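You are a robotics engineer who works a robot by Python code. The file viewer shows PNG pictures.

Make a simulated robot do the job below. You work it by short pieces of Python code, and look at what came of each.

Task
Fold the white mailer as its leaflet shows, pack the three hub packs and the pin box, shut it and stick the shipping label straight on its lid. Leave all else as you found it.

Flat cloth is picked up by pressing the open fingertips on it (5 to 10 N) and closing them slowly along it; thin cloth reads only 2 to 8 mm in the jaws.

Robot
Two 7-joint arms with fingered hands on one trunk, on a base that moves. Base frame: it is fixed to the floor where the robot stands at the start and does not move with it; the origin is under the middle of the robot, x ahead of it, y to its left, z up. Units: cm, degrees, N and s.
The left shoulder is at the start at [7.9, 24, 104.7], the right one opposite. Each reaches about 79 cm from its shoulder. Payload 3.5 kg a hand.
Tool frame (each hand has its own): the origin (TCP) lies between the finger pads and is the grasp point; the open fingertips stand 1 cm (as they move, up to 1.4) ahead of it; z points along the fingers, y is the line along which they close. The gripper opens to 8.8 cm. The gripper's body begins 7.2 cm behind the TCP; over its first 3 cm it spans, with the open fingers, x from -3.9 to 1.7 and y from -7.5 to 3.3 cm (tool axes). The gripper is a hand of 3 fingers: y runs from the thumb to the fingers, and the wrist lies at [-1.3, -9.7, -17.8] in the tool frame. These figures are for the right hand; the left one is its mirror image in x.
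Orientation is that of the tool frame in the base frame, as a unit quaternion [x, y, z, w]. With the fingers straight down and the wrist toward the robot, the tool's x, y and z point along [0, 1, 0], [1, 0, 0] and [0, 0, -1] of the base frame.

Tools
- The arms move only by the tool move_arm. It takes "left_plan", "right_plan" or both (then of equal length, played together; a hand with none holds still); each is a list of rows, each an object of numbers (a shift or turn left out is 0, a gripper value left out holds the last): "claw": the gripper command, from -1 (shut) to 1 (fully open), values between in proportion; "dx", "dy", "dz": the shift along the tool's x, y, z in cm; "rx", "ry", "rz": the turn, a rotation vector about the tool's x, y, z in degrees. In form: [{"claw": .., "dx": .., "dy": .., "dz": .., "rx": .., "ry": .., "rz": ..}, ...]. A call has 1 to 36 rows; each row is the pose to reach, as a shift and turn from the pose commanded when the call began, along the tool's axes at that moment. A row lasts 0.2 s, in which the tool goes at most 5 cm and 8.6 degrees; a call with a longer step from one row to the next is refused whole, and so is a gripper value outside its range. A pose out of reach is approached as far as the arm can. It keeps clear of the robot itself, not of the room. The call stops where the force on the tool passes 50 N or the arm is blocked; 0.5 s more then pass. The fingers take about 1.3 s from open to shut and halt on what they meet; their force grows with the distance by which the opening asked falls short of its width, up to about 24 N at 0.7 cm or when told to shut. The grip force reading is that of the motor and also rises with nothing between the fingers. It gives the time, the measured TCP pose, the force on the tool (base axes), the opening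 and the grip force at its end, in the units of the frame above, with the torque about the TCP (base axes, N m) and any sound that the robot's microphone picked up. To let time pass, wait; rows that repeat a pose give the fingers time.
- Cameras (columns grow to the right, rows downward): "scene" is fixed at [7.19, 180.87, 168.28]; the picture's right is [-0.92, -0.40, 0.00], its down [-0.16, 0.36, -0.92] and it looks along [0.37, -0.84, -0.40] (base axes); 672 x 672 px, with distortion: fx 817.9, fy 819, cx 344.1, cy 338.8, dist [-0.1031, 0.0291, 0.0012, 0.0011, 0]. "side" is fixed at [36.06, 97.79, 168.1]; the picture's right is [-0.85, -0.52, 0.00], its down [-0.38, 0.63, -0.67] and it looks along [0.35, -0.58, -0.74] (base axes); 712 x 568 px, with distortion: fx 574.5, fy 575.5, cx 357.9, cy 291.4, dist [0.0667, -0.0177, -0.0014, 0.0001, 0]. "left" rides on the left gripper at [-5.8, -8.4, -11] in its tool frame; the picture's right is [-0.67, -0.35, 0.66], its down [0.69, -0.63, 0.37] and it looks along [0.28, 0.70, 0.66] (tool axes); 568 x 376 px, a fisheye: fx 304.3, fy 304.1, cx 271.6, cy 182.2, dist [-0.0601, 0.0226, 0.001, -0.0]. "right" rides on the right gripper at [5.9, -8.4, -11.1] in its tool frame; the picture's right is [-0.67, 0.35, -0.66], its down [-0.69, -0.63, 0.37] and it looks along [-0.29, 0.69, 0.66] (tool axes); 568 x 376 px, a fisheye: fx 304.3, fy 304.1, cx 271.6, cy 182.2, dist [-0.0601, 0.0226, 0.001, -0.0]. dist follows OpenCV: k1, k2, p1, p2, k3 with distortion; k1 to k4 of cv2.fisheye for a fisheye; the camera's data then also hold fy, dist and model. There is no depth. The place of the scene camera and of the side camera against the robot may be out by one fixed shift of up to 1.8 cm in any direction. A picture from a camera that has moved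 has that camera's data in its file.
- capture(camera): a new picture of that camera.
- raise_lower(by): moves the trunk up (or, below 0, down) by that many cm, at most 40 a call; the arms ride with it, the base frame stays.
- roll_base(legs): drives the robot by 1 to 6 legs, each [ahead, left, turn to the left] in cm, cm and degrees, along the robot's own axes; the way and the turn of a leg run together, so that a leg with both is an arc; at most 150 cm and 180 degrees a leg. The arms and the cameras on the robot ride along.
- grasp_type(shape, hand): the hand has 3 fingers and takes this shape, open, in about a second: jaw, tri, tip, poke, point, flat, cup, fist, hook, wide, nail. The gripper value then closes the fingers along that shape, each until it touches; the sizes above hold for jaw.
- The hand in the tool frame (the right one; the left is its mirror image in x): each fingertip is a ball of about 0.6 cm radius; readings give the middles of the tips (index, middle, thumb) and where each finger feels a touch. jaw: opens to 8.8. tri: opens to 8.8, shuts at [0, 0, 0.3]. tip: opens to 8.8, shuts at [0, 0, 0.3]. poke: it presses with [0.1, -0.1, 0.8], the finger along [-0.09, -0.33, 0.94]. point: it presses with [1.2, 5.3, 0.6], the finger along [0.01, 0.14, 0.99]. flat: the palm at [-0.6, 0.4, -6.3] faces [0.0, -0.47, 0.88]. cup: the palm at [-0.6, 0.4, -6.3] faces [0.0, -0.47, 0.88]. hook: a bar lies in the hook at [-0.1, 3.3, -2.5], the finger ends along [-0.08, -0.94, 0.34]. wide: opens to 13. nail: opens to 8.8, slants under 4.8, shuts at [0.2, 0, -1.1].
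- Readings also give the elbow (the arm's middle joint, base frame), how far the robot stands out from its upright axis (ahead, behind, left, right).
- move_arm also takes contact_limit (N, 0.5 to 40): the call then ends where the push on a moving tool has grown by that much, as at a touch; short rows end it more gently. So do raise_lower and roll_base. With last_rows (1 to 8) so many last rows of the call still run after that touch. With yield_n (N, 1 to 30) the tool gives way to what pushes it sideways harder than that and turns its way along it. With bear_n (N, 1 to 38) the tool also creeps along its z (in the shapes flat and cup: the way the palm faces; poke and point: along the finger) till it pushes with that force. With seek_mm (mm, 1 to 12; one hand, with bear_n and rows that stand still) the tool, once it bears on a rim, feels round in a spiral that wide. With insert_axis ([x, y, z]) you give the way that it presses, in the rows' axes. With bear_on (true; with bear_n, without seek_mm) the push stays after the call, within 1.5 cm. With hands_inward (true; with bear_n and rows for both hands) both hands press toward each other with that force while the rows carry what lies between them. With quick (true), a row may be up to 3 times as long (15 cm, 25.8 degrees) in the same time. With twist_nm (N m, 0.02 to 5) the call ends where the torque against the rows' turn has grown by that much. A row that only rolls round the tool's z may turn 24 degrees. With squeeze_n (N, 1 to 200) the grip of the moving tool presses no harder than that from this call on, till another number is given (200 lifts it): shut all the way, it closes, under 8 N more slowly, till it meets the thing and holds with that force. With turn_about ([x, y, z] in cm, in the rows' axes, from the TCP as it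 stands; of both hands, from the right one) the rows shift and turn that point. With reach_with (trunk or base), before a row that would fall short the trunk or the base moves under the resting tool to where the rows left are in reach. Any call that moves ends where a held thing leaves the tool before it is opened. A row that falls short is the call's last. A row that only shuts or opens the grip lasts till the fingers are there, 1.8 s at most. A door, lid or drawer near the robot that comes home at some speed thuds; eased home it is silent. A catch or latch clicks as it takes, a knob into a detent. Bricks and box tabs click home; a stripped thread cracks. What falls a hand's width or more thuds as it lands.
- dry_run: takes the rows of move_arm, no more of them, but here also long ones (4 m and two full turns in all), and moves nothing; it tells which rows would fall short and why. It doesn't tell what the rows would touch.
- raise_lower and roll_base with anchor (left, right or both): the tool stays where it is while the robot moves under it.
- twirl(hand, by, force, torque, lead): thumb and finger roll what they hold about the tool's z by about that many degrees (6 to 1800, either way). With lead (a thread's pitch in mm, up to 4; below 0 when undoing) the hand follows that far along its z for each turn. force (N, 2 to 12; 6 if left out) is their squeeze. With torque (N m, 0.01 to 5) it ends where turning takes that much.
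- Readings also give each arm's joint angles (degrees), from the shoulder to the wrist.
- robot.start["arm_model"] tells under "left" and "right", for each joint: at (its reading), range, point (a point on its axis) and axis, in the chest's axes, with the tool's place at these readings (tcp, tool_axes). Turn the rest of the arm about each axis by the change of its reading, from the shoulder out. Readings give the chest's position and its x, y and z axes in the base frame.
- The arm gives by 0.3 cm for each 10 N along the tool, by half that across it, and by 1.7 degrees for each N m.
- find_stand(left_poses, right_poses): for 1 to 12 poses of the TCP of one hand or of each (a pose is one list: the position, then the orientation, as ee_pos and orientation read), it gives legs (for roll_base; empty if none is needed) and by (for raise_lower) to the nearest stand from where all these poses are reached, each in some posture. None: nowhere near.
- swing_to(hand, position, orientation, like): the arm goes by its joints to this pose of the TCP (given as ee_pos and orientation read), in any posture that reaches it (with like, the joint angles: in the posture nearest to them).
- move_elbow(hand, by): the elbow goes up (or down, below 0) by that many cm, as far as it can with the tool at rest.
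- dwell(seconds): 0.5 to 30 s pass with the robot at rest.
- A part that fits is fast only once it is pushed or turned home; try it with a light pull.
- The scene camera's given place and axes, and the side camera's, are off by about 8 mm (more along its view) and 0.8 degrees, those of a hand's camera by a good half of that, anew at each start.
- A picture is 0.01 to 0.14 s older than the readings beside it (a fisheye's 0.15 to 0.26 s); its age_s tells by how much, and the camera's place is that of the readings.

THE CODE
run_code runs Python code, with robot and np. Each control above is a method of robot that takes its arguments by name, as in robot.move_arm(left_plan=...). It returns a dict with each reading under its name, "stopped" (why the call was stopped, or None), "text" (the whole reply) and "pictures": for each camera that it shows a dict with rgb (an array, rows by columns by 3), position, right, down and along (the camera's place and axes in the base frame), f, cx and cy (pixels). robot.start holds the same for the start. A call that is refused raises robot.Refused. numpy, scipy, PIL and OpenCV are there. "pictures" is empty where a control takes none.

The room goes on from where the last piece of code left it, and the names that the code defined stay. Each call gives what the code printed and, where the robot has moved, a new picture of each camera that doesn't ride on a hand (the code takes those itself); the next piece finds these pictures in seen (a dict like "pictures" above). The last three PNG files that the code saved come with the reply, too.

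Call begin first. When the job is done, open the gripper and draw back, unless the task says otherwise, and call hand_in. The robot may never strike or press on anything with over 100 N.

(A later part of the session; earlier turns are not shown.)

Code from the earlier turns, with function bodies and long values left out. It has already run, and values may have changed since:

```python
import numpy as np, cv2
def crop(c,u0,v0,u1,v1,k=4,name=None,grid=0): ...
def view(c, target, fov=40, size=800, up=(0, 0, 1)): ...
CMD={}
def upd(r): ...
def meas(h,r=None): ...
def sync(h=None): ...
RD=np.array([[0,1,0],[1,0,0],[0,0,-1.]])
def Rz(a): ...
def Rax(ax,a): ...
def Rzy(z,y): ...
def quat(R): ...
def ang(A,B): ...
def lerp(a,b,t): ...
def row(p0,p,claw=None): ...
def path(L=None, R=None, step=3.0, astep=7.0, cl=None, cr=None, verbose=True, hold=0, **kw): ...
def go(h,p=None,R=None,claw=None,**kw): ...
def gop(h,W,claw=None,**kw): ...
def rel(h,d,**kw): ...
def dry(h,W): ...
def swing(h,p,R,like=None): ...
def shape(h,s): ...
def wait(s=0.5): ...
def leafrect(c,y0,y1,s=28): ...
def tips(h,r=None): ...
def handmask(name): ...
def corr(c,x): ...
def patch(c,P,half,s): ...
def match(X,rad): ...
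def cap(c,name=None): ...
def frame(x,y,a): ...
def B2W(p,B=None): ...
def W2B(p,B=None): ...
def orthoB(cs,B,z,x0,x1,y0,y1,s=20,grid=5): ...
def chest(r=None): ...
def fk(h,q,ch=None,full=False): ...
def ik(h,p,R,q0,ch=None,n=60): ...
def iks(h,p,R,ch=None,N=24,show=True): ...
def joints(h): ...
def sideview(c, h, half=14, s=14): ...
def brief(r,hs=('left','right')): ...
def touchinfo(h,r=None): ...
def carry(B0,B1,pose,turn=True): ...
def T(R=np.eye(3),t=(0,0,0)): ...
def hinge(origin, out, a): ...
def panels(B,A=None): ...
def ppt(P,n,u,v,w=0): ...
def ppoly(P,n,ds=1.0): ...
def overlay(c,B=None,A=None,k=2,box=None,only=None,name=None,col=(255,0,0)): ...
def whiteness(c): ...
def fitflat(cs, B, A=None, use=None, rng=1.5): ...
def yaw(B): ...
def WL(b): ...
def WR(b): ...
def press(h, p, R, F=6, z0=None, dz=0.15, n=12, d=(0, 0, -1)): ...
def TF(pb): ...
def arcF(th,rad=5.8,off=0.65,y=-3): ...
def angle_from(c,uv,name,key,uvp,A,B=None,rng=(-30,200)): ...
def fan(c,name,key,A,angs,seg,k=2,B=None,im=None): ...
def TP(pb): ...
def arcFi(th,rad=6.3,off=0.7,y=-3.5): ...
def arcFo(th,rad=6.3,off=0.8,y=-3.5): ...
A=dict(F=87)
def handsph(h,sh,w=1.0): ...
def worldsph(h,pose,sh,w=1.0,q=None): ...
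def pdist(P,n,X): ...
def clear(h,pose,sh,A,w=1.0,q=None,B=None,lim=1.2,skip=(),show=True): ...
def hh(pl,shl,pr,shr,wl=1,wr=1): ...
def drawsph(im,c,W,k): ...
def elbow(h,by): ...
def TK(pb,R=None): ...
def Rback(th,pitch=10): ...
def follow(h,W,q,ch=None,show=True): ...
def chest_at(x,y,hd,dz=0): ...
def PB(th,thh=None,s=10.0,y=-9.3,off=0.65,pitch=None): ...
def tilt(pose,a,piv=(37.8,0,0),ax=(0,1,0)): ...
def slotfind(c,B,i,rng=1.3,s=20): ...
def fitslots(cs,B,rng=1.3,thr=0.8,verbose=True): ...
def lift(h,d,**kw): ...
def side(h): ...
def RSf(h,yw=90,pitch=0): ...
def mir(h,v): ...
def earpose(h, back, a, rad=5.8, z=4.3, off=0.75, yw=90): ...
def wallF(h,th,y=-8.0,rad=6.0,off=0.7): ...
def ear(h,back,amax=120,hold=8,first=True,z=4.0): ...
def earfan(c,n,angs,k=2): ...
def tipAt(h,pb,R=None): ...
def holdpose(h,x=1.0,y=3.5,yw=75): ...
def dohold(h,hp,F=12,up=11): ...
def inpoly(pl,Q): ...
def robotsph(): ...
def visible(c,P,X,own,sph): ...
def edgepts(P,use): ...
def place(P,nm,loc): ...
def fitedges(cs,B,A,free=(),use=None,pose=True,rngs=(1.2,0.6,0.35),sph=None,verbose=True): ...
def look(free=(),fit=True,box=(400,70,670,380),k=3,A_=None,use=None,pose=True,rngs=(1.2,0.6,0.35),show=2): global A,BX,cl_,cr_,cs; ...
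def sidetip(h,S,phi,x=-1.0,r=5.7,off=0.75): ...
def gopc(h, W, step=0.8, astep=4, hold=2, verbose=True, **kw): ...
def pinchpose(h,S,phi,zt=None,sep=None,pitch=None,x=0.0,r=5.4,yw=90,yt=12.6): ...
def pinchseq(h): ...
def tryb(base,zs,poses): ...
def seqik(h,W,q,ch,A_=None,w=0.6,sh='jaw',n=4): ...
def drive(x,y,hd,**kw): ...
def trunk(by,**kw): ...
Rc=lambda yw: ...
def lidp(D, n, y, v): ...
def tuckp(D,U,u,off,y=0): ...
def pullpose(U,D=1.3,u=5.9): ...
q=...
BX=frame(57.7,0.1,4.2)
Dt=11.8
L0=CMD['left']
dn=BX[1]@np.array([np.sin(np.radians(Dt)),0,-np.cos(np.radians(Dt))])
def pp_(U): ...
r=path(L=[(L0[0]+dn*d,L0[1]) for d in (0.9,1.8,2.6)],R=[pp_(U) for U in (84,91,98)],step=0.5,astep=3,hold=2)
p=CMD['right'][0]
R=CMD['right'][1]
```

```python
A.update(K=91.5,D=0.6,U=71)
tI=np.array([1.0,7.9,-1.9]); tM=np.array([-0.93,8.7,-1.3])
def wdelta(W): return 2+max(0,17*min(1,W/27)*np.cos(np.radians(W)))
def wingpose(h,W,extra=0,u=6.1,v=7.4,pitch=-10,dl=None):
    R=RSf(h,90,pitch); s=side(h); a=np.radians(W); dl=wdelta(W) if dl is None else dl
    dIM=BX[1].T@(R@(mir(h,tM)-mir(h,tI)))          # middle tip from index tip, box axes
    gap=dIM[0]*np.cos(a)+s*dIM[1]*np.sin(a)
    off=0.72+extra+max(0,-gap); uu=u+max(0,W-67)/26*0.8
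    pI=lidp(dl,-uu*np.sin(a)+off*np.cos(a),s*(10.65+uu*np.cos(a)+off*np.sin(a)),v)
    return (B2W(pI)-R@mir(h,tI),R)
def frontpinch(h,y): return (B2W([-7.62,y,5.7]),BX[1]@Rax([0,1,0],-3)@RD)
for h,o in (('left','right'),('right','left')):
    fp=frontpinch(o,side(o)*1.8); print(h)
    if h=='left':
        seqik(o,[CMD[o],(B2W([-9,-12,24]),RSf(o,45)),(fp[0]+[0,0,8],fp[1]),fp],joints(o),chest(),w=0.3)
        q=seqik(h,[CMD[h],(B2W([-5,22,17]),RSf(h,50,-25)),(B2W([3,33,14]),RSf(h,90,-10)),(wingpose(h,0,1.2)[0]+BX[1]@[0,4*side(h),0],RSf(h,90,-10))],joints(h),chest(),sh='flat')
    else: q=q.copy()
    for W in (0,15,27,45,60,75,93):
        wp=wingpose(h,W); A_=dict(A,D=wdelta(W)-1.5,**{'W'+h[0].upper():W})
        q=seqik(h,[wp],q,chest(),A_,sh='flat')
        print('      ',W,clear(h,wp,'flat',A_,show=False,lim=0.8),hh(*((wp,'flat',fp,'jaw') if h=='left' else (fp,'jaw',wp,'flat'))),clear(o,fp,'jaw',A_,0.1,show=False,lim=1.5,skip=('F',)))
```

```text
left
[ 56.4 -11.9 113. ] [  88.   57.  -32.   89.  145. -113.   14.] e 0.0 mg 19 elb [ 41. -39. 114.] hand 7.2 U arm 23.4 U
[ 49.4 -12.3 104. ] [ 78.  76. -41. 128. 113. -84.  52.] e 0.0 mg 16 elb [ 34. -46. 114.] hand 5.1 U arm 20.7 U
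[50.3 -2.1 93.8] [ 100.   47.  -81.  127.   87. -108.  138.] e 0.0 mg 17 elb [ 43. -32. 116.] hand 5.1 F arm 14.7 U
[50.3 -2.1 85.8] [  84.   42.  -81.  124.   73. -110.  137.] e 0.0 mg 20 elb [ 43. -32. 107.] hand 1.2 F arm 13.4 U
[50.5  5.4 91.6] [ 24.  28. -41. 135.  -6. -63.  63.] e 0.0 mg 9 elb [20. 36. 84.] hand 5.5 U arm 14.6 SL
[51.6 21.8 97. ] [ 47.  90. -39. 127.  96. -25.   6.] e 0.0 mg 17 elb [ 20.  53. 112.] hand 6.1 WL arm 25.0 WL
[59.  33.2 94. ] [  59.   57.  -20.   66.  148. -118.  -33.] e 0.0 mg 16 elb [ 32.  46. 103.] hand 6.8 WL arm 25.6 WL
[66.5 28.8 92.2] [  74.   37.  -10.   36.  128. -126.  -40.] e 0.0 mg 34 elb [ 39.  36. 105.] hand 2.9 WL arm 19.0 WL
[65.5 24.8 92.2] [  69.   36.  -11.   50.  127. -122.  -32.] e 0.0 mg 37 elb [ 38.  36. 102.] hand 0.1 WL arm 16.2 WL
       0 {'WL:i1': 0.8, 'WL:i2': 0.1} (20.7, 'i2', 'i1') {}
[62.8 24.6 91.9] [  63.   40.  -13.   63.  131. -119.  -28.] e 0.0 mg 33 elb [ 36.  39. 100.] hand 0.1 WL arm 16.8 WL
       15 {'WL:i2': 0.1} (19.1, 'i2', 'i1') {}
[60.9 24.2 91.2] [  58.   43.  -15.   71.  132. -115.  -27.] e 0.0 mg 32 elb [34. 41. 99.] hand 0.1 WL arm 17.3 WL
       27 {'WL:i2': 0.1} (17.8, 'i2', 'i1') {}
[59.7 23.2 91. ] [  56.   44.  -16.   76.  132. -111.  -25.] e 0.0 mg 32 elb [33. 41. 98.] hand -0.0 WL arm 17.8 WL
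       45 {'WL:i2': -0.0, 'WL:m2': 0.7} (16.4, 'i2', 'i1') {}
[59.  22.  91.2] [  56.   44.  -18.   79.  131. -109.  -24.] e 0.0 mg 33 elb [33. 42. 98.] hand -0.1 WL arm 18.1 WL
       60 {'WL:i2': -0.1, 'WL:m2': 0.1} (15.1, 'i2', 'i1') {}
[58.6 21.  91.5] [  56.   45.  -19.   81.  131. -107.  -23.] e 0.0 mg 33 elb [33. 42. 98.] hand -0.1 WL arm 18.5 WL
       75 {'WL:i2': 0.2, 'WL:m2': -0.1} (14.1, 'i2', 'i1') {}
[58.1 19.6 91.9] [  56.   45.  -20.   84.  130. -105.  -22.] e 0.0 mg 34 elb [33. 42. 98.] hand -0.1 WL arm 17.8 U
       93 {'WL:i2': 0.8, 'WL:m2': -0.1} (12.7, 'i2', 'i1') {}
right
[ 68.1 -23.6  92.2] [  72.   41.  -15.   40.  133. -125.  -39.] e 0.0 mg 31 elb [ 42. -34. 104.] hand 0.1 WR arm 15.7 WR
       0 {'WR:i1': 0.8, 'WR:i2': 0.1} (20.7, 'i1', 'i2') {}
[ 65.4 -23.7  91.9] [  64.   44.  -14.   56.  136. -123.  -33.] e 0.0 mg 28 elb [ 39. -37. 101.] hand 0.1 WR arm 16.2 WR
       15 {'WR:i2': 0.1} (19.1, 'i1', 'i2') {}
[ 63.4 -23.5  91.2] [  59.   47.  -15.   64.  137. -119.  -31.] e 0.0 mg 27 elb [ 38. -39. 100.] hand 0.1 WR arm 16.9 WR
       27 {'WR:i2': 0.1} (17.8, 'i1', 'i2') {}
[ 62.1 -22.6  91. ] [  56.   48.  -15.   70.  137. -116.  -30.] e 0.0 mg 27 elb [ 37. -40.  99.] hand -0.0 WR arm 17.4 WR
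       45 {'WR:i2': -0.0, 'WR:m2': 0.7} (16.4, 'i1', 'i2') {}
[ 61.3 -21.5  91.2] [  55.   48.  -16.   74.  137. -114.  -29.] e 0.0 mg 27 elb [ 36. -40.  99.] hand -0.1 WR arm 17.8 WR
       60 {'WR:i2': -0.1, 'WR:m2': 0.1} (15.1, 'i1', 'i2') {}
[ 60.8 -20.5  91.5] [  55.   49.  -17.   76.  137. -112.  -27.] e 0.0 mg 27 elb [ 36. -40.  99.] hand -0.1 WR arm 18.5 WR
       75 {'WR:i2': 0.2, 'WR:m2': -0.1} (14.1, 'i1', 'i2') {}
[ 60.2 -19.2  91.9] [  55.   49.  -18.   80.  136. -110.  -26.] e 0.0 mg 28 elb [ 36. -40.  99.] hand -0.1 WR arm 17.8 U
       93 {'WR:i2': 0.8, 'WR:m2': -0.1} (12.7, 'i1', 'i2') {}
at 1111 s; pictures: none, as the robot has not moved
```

```python
def holdfront(o,y,F=7):
    fp=frontpinch(o,y)
    go(o,fp[0]+[0,0,7],fp[1],claw=-0.2,hold=3,verbose=False); e=meas(o)[0]-CMD[o][0]
    go(o,fp[0]-e,fp[1],step=1.5,contact_limit=4,verbose=False)
    r=go(o,claw=-1,hold=5,squeeze_n=200,verbose=False)
    r=press(o,CMD[o][0]-[0,0,0.1],CMD[o][1],F=F,dz=0.08,n=6); print(W2B(tips(o)).round(2).tolist()); return r
h='left'
gop(h,[(B2W([-8,14,14]),RSf(h,35,-40)),(B2W([-5,23,17]),RSf(h,55,-25)),(B2W([3,33,14]),RSf(h,90,-10))],step=2.5,astep=6)
gop('right',[(B2W([-9,-12,24]),RSf('right',45))],claw=-0.2,verbose=False)
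holdfront('right',-1.8)
w0=wingpose(h,0,1.2)
gop(h,[(w0[0]+BX[1]@[0,4,0],w0[1]),w0],step=1.5,hold=2,contact_limit=4); print(W2B(tips(h)).round(2).tolist())
look(free=('D','U'),show=1)
```

```text
t=1117.7
 left p=[59.19, 33.25, 94.08] F=[-0.7, 0.9, -0.1] w=0.0 err=[0.17 0.02 0.03] 0.6° elb=[ 31  48 109] q=[  69   68  -48   67  160 -101  -48]
t=1132.4
 right p=[50.31, -2.35, 85.51] F=[-0.91, -2.45, 8.63] w=0.01 err=[ 0.11 -0.14  0.25] 0.3° elb=[ 41 -32 102] q=[  74   40  -70  124   72 -119  133]
  right_touch: [[0.5, 0.04, 0.29], [-0.84, 0.08, 0.18], [0.09, -0.26, 0.17]]
[[-7.14, -1.42, 5.06], [-7.07, -2.86, 5.29], [-8.03, -2.04, 5.3]]
t=1138.2
 left p=[66.77, 24.65, 92.22] F=[-0.2, 0.06, 0.29] w=0.0 err=[ 0.03 -0.18 -0.02] 0.6° elb=[ 39  38 106] q=[  77   43  -36   44  142 -108  -43]
  right_touch: [[0.5, 0.06, 0.3], [-0.73, 0.11, 0.19], [0.13, -0.21, 0.19]]
[[9.34, 16.64, 15.19], [11.2, 15.54, 15.3], [6.88, 19.94, 16.97]]
edges [57.64  0.13] 3.02 {'D': np.float64(0.3), 'U': np.float64(71.5)} n [307, 404, 154] res 0.08
at 1138 s; pictures: scene, side, o2.png
```

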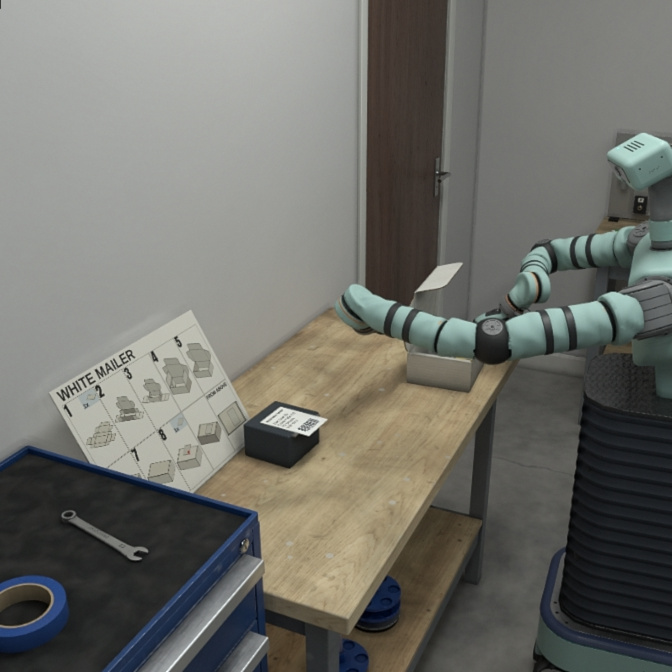

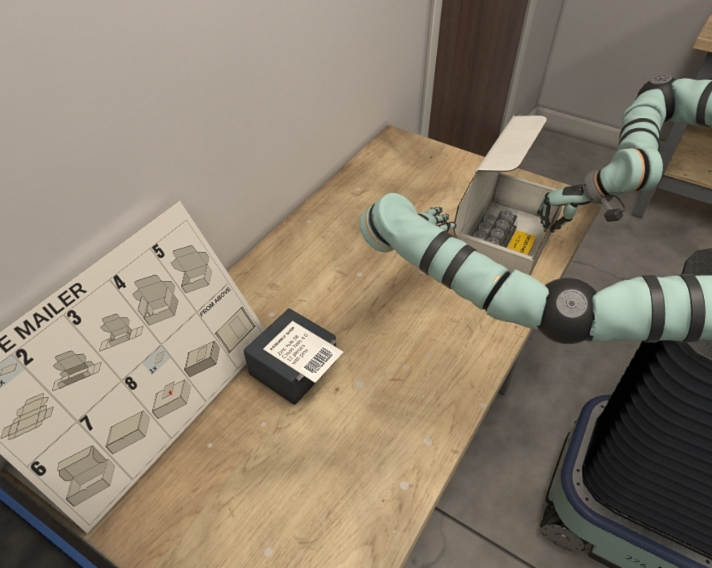

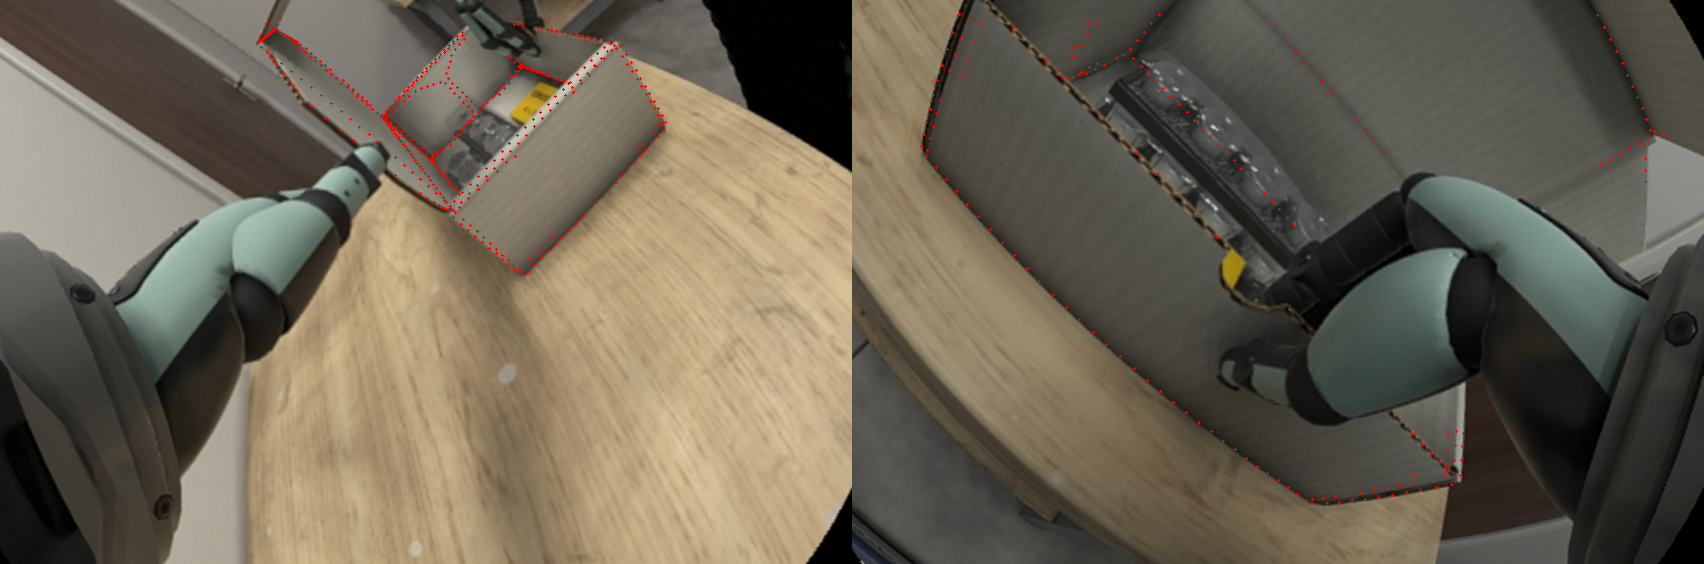

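```python
r=gop(h,[wingpose(h,W) for W in (0,10,20,27,36,45,55)],step=0.6,hold=2); print(r.get('right_mean force'))
look(A_=dict(WL=55,D=10),free=('D','WL'),show=2,box=(380,40,700,330),rngs=(1.8,1.0,0.6,0.35)); print(W2B(tips(h)).round(2).tolist())
```

```text
t=1142.5
 left p=[59.24, 22.39, 90.95] F=[1.5, 2.27, 1.73] w=8.05 err=[ 0.16 -0.03 -0.14] 0.4° elb=[ 33  44 102] q=[ 61  54 -33  79 138 -95 -33]
  left_touch: [[-1.45, 8.73, -2.03], None, None]
  right_touch: [[0.63, 0.0, 0.29], [-0.99, 0.1, 0.31], [0.1, -0.14, 0.21]]
[-1.03, -2.91, 8.51]
edges [57.61  0.1 ] 3.1 {'D': np.float64(11.0), 'WL': np.float64(56.7)} n [261, 303, 148] res 0.07
[[1.89, 14.59, 14.46], [3.8, 13.71, 14.06], [-0.54, 18.09, 15.72]]
at 1143 s; pictures: scene, side, o2.png, o.png
```

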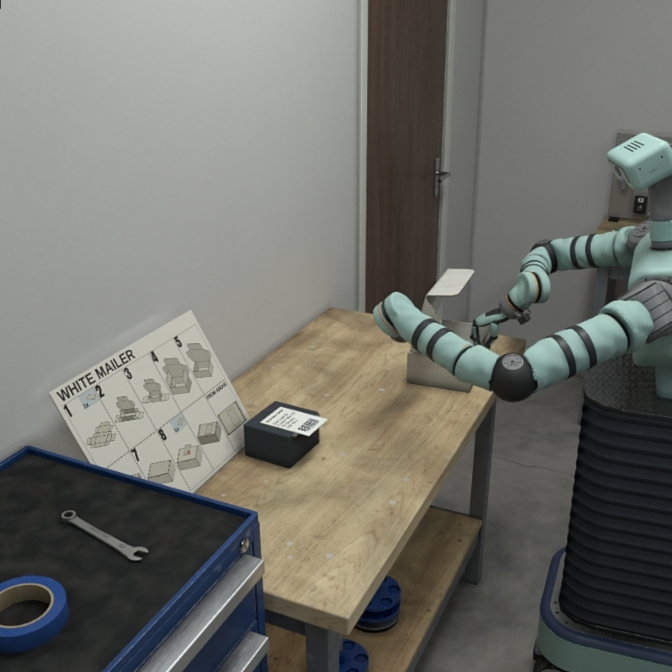

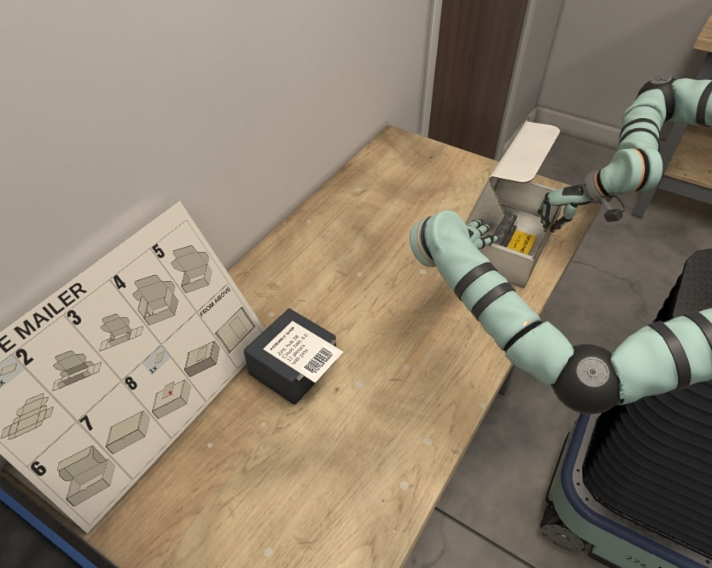

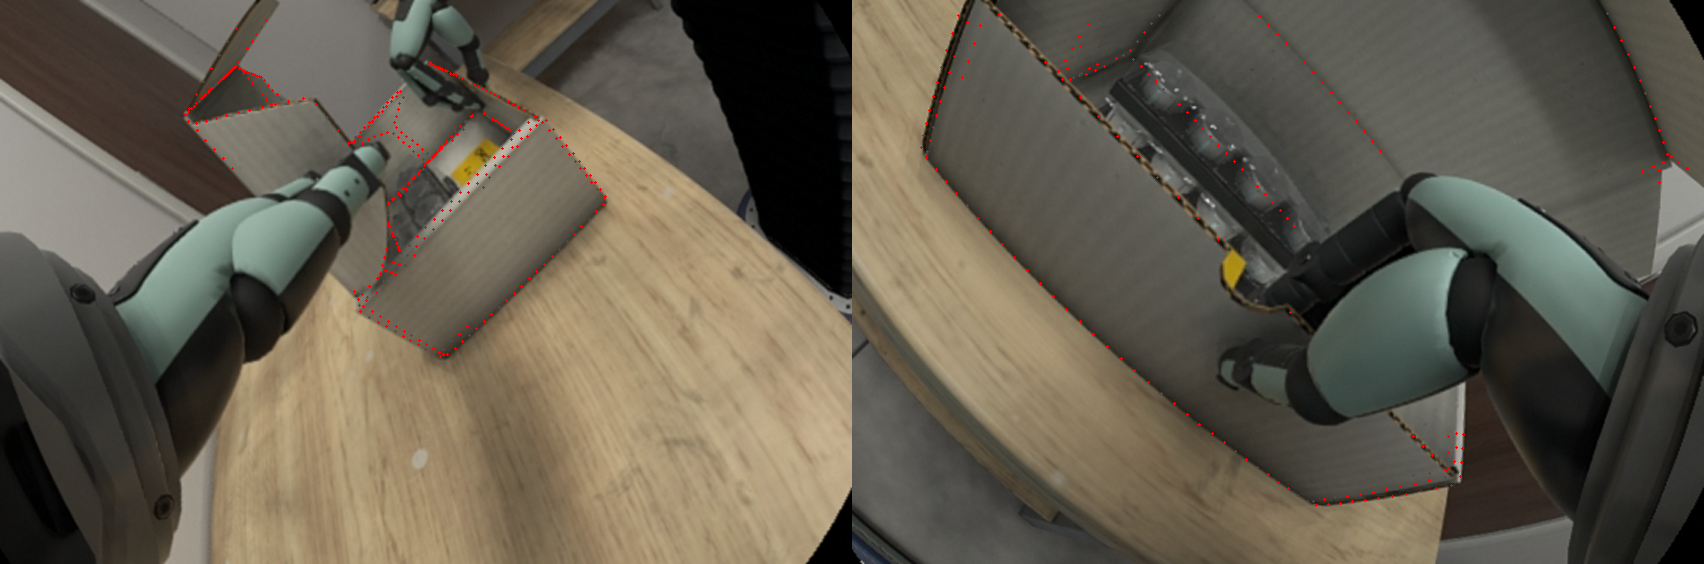

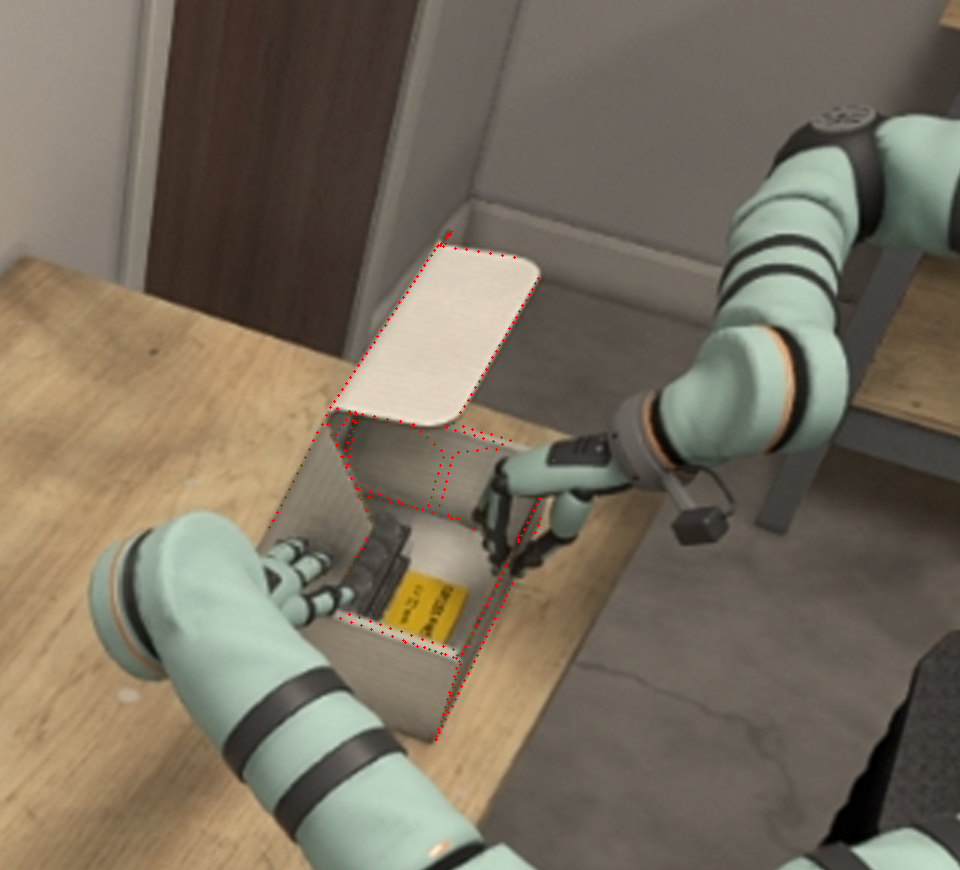

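```python
r=gop(h,[wingpose(h,W) for W in (65,75,86)],step=0.6,hold=1); print(r.get('right_mean force'))
cA=cap('left')
w=wingpose(h,86)
gop(h,[(w[0]+BX[1]@[0,2,0.3],w[1]),(w[0]+BX[1]@[-2,7,2],w[1])],step=1.5,verbose=False,hold=2)
look(A_=dict(WL=60,D=3),free=('D','WL','U'),show=2,box=(380,40,700,330),rngs=(1.8,1.0,0.6,0.35)); print(W2B(tips(h)).round(2).tolist())
```

```text
t=1144.4
 left p=[58.43, 20.07, 91.63] F=[0.1, 2.7, 0.1] w=8.05 err=[ 0.28 -0.13 -0.17] 0.4° elb=[ 33  44 102] q=[ 61  54 -34  84 136 -93 -30]
  left_touch: [None, [1.13, 9.42, -1.55], None]
  right_touch: [[0.58, 0.04, 0.24], [-0.98, 0.09, 0.32], [0.04, -0.22, 0.23]]
None
edges [57.56  0.17] 3.08 {'D': np.float64(0.6), 'WL': np.float64(56.2), 'U': np.float64(70.8)} n [295, 300, 155] res 0.08
[[-1.31, 19.15, 17.2], [0.5, 18.29, 16.84], [-3.73, 22.66, 18.47]]
at 1146 s; pictures: scene, side, o2.png, o.png
```

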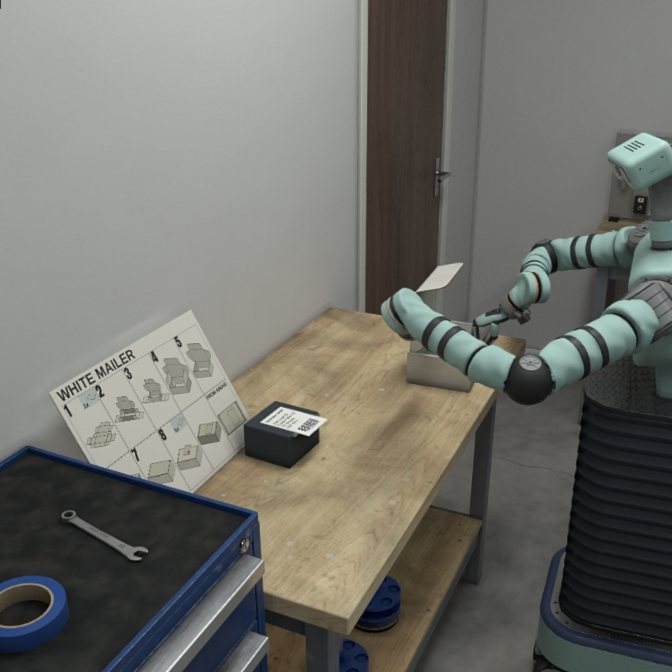

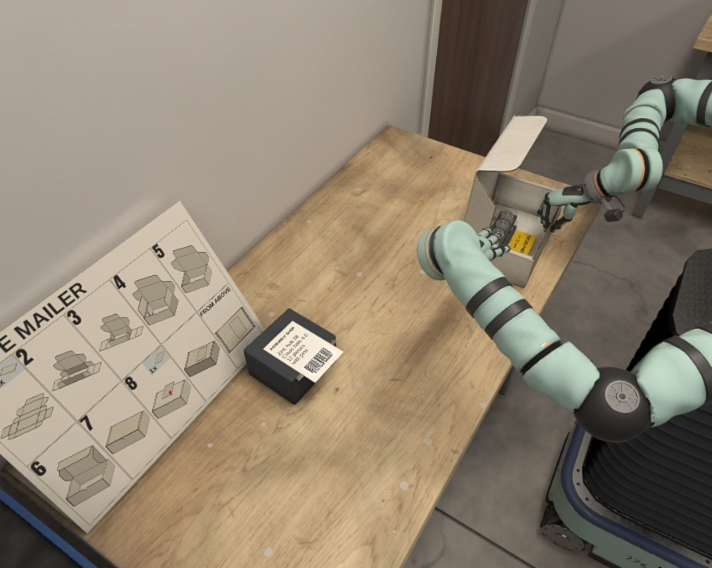

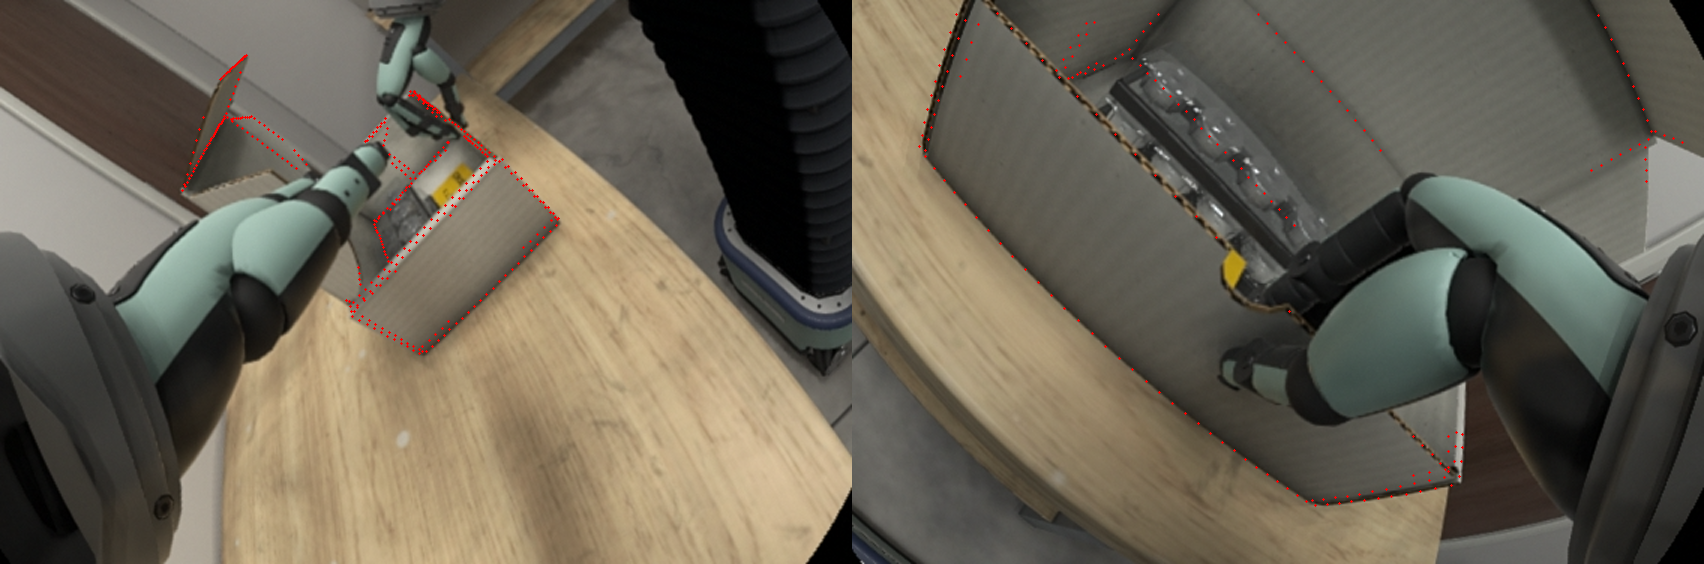

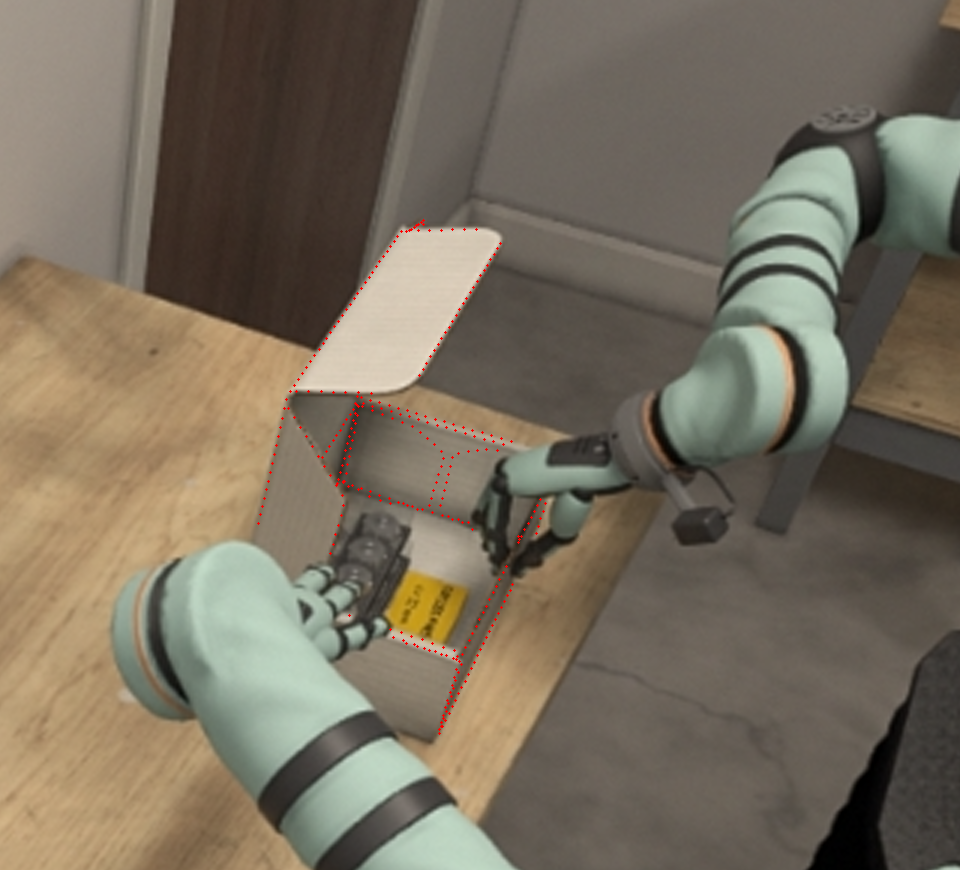

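```python
def relfront(o):
    rel(o,[0,0,0.25],verbose=False); go(o,claw=-0.2,hold=4,verbose=False); lift(o,[0,0,7],step=2)
relfront('right')
h='right'
gop(h,[(B2W([-8,-12,16]),RSf(h,35,-5)),(B2W([-5,-24,16]),RSf(h,70,-10)),(B2W([3,-33,14]),RSf(h,90,-10))],step=2.5,astep=6)
shape(h,'flat')
go('left',B2W([-6,24,17]),RSf('left',70,-10),verbose=False); shape('left','jaw')
gop('left',[(B2W([-9,12,17]),RSf('left',35))],claw=-0.2,verbose=False)
look(free=(),show=0)
holdfront('left',1.8)
w0=wingpose(h,0,1.2)
gop(h,[(w0[0]+BX[1]@[0,-4,0],w0[1]),w0],step=1.5,hold=2,contact_limit=4); print(W2B(tips(h)).round(2).tolist())
look(free=('D','U','WR'),show=1)
```

```text
t=1154.5
 right p=[62.6, -32.98, 93.98] F=[0.3, 0.5, -0.7] w=3.47 err=[ 0.27 -0.35 -0.07] 0.3° elb=[ 36 -44 106] q=[  64   63  -31   56  157 -120  -42]
right flat [[0.86, 7.79, -1.6], [-0.9, 8.8, -1.39], [4.03, 4.33, -3.63]] None
left jaw [[-0.52, 4.81, 0.26], [0.83, 5.11, 0.35], [-1.05, -4.17, 0.42]] None
edges [57.63  0.32] 3.12 {} n [407, 284, 355] res 0.08
t=1173.5
 left p=[49.87, 1.76, 85.54] F=[-2.31, -1.95, 6.98] w=0.01 err=[-0.1  -0.01  0.28] 0.4° elb=[ 41  31 106] q=[  85   33  -80  118   76 -116  142]
  left_touch: [[-0.4, 0.09, 0.11], [0.88, 0.1, 0.27], [-0.01, -0.19, 0.21]]
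[[-7.25, 1.45, 5.21], [-7.22, 2.73, 5.07], [-8.14, 1.87, 5.28]]
SHORT right [ 0.24 -4.46  0.1 ] 0.1
t=1177.6
 right p=[69.43, -27.75, 92.34] F=[0.0, -0.1, 0.0] w=0.0 err=[0. 0. 0.] 0.0° elb=[ 44 -32 110] q=[  86   42  -34   12  146 -126  -55]
  left_touch: [[-0.42, 0.13, 0.26], [1.04, 0.03, 0.37], [0.01, -0.18, 0.16]]
  right hand out of reach, approached as far as the arm can: row 7 (row 7: the arm is stretched; short by 0.5 cm and 0.0 degrees)
[[9.24, -21.0, 15.73], [11.18, -20.22, 15.42], [7.02, -24.65, 16.99]]
edges [57.41  0.28] 2.96 {'D': np.float64(0.5), 'U': np.float64(70.6), 'WR': np.float64(-1.7)} n [336, 196, 352] res 0.08
at 1178 s; pictures: scene, side, o2.png
```

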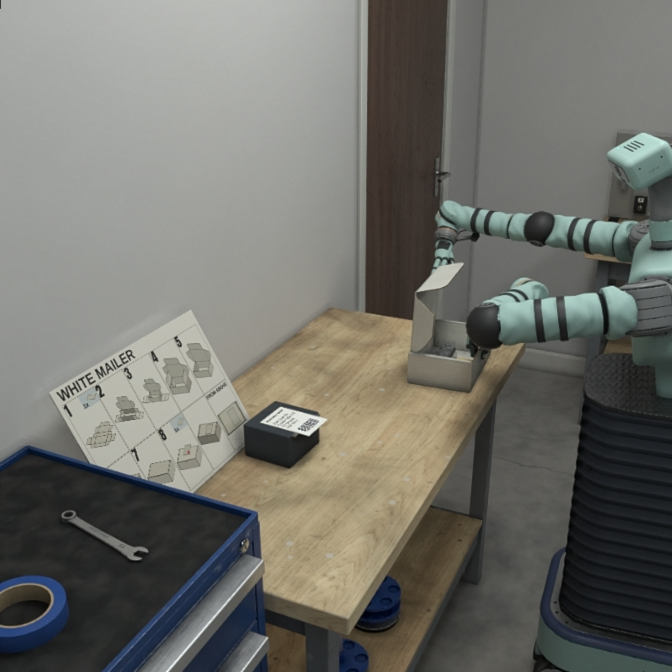

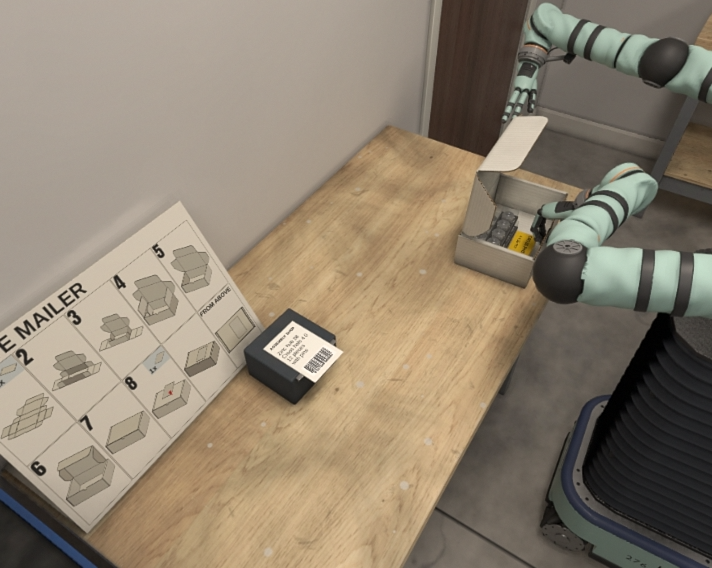

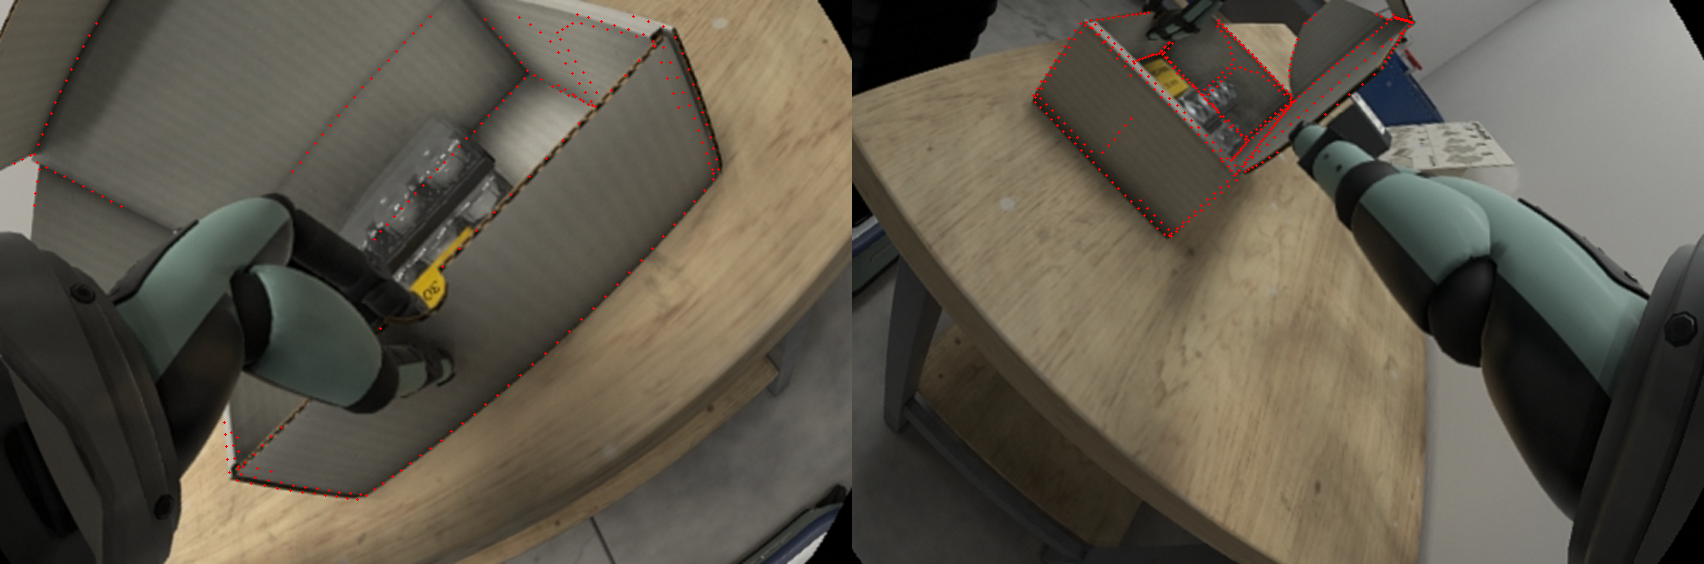

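```python
w0=wingpose(h,0,0.8)
r=gop(h,[w0],step=1.0,hold=2,contact_limit=4); print(W2B(tips(h)).round(2).tolist())
if not r['stopped'] and np.linalg.norm(meas(h)[0]-w0[0])<0.8:
    r=gop(h,[wingpose(h,W) for W in (0,10,20,27,36,45,55)],step=0.6,hold=2); print(r.get('left_mean force'))
    look(A_=dict(WR=55,D=10),free=('D','WR'),show=1,rngs=(1.8,1.0,0.6,0.35))
    if abs(A['WR']-55)<10:
        r=gop(h,[wingpose(h,W) for W in (65,75,86)],step=0.6,hold=1)
        w=wingpose(h,86)
        gop(h,[(w[0]+BX[1]@[0,-2,0.3],w[1]),(w[0]+BX[1]@[-2,-7,2],w[1])],step=1.5,verbose=False,hold=2)
        look(A_=dict(WR=57,D=1),free=('D','WR','WL','U'),show=2,box=(380,40,700,330),rngs=(1.8,1.0,0.6,0.35))
```

```text
t=1180.6
 right p=[68.25, -23.06, 92.35] F=[0.2, -0.38, -0.04] w=0.0 err=[-0.25  0.32  0.12] 0.2° elb=[ 41 -35 105] q=[  74   44  -26   42  140 -118  -41]
  left_touch: [[-0.37, 0.05, 0.18], [1.01, 0.15, 0.39], [-0.06, -0.21, 0.17]]
[[8.59, -16.2, 15.72], [10.53, -15.41, 15.41], [6.38, -19.85, 16.99]]
t=1184.7
 right p=[60.78, -21.27, 91.06] F=[1.49, -1.47, 0.15] w=8.06 err=[-0.37  0.48 -0.03] 0.2° elb=[ 36 -41 101] q=[  56   53  -22   77  139 -107  -31]
  left_touch: [[-0.36, 0.01, 0.17], [0.97, 0.09, 0.4], [-0.03, -0.16, 0.22]]
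  right_touch: [[1.5, 8.69, -2.05], [-0.6, 9.62, -1.57], None]
[-2.6, -2.65, 5.96]
edges [57.41  0.28] 2.98 {'D': np.float64(7.0), 'WR': np.float64(63.0)} n [306, 196, 272] res 0.09
t=1186.7
 right p=[59.59, -19.25, 91.9] F=[1.0, -1.1, -1.5] w=0.03 err=[-0.49  0.4   0.1 ] 0.3° elb=[ 36 -42 100] q=[  56   53  -23   82  137 -104  -28]
  left_touch: [[-0.4, 0.1, 0.22], [0.77, 0.1, 0.47], [0.02, -0.17, 0.13]]
  right_touch: [None, [-1.11, 9.57, -1.6], None]
edges [57.41  0.44] 2.98 {'D': np.float64(0.6), 'WR': np.float64(56.7), 'WL': np.float64(56.3), 'U': np.float64(69.7)} n [339, 197, 297] res 0.08
at 1189 s; pictures: scene, side, o2.png, o.png
```

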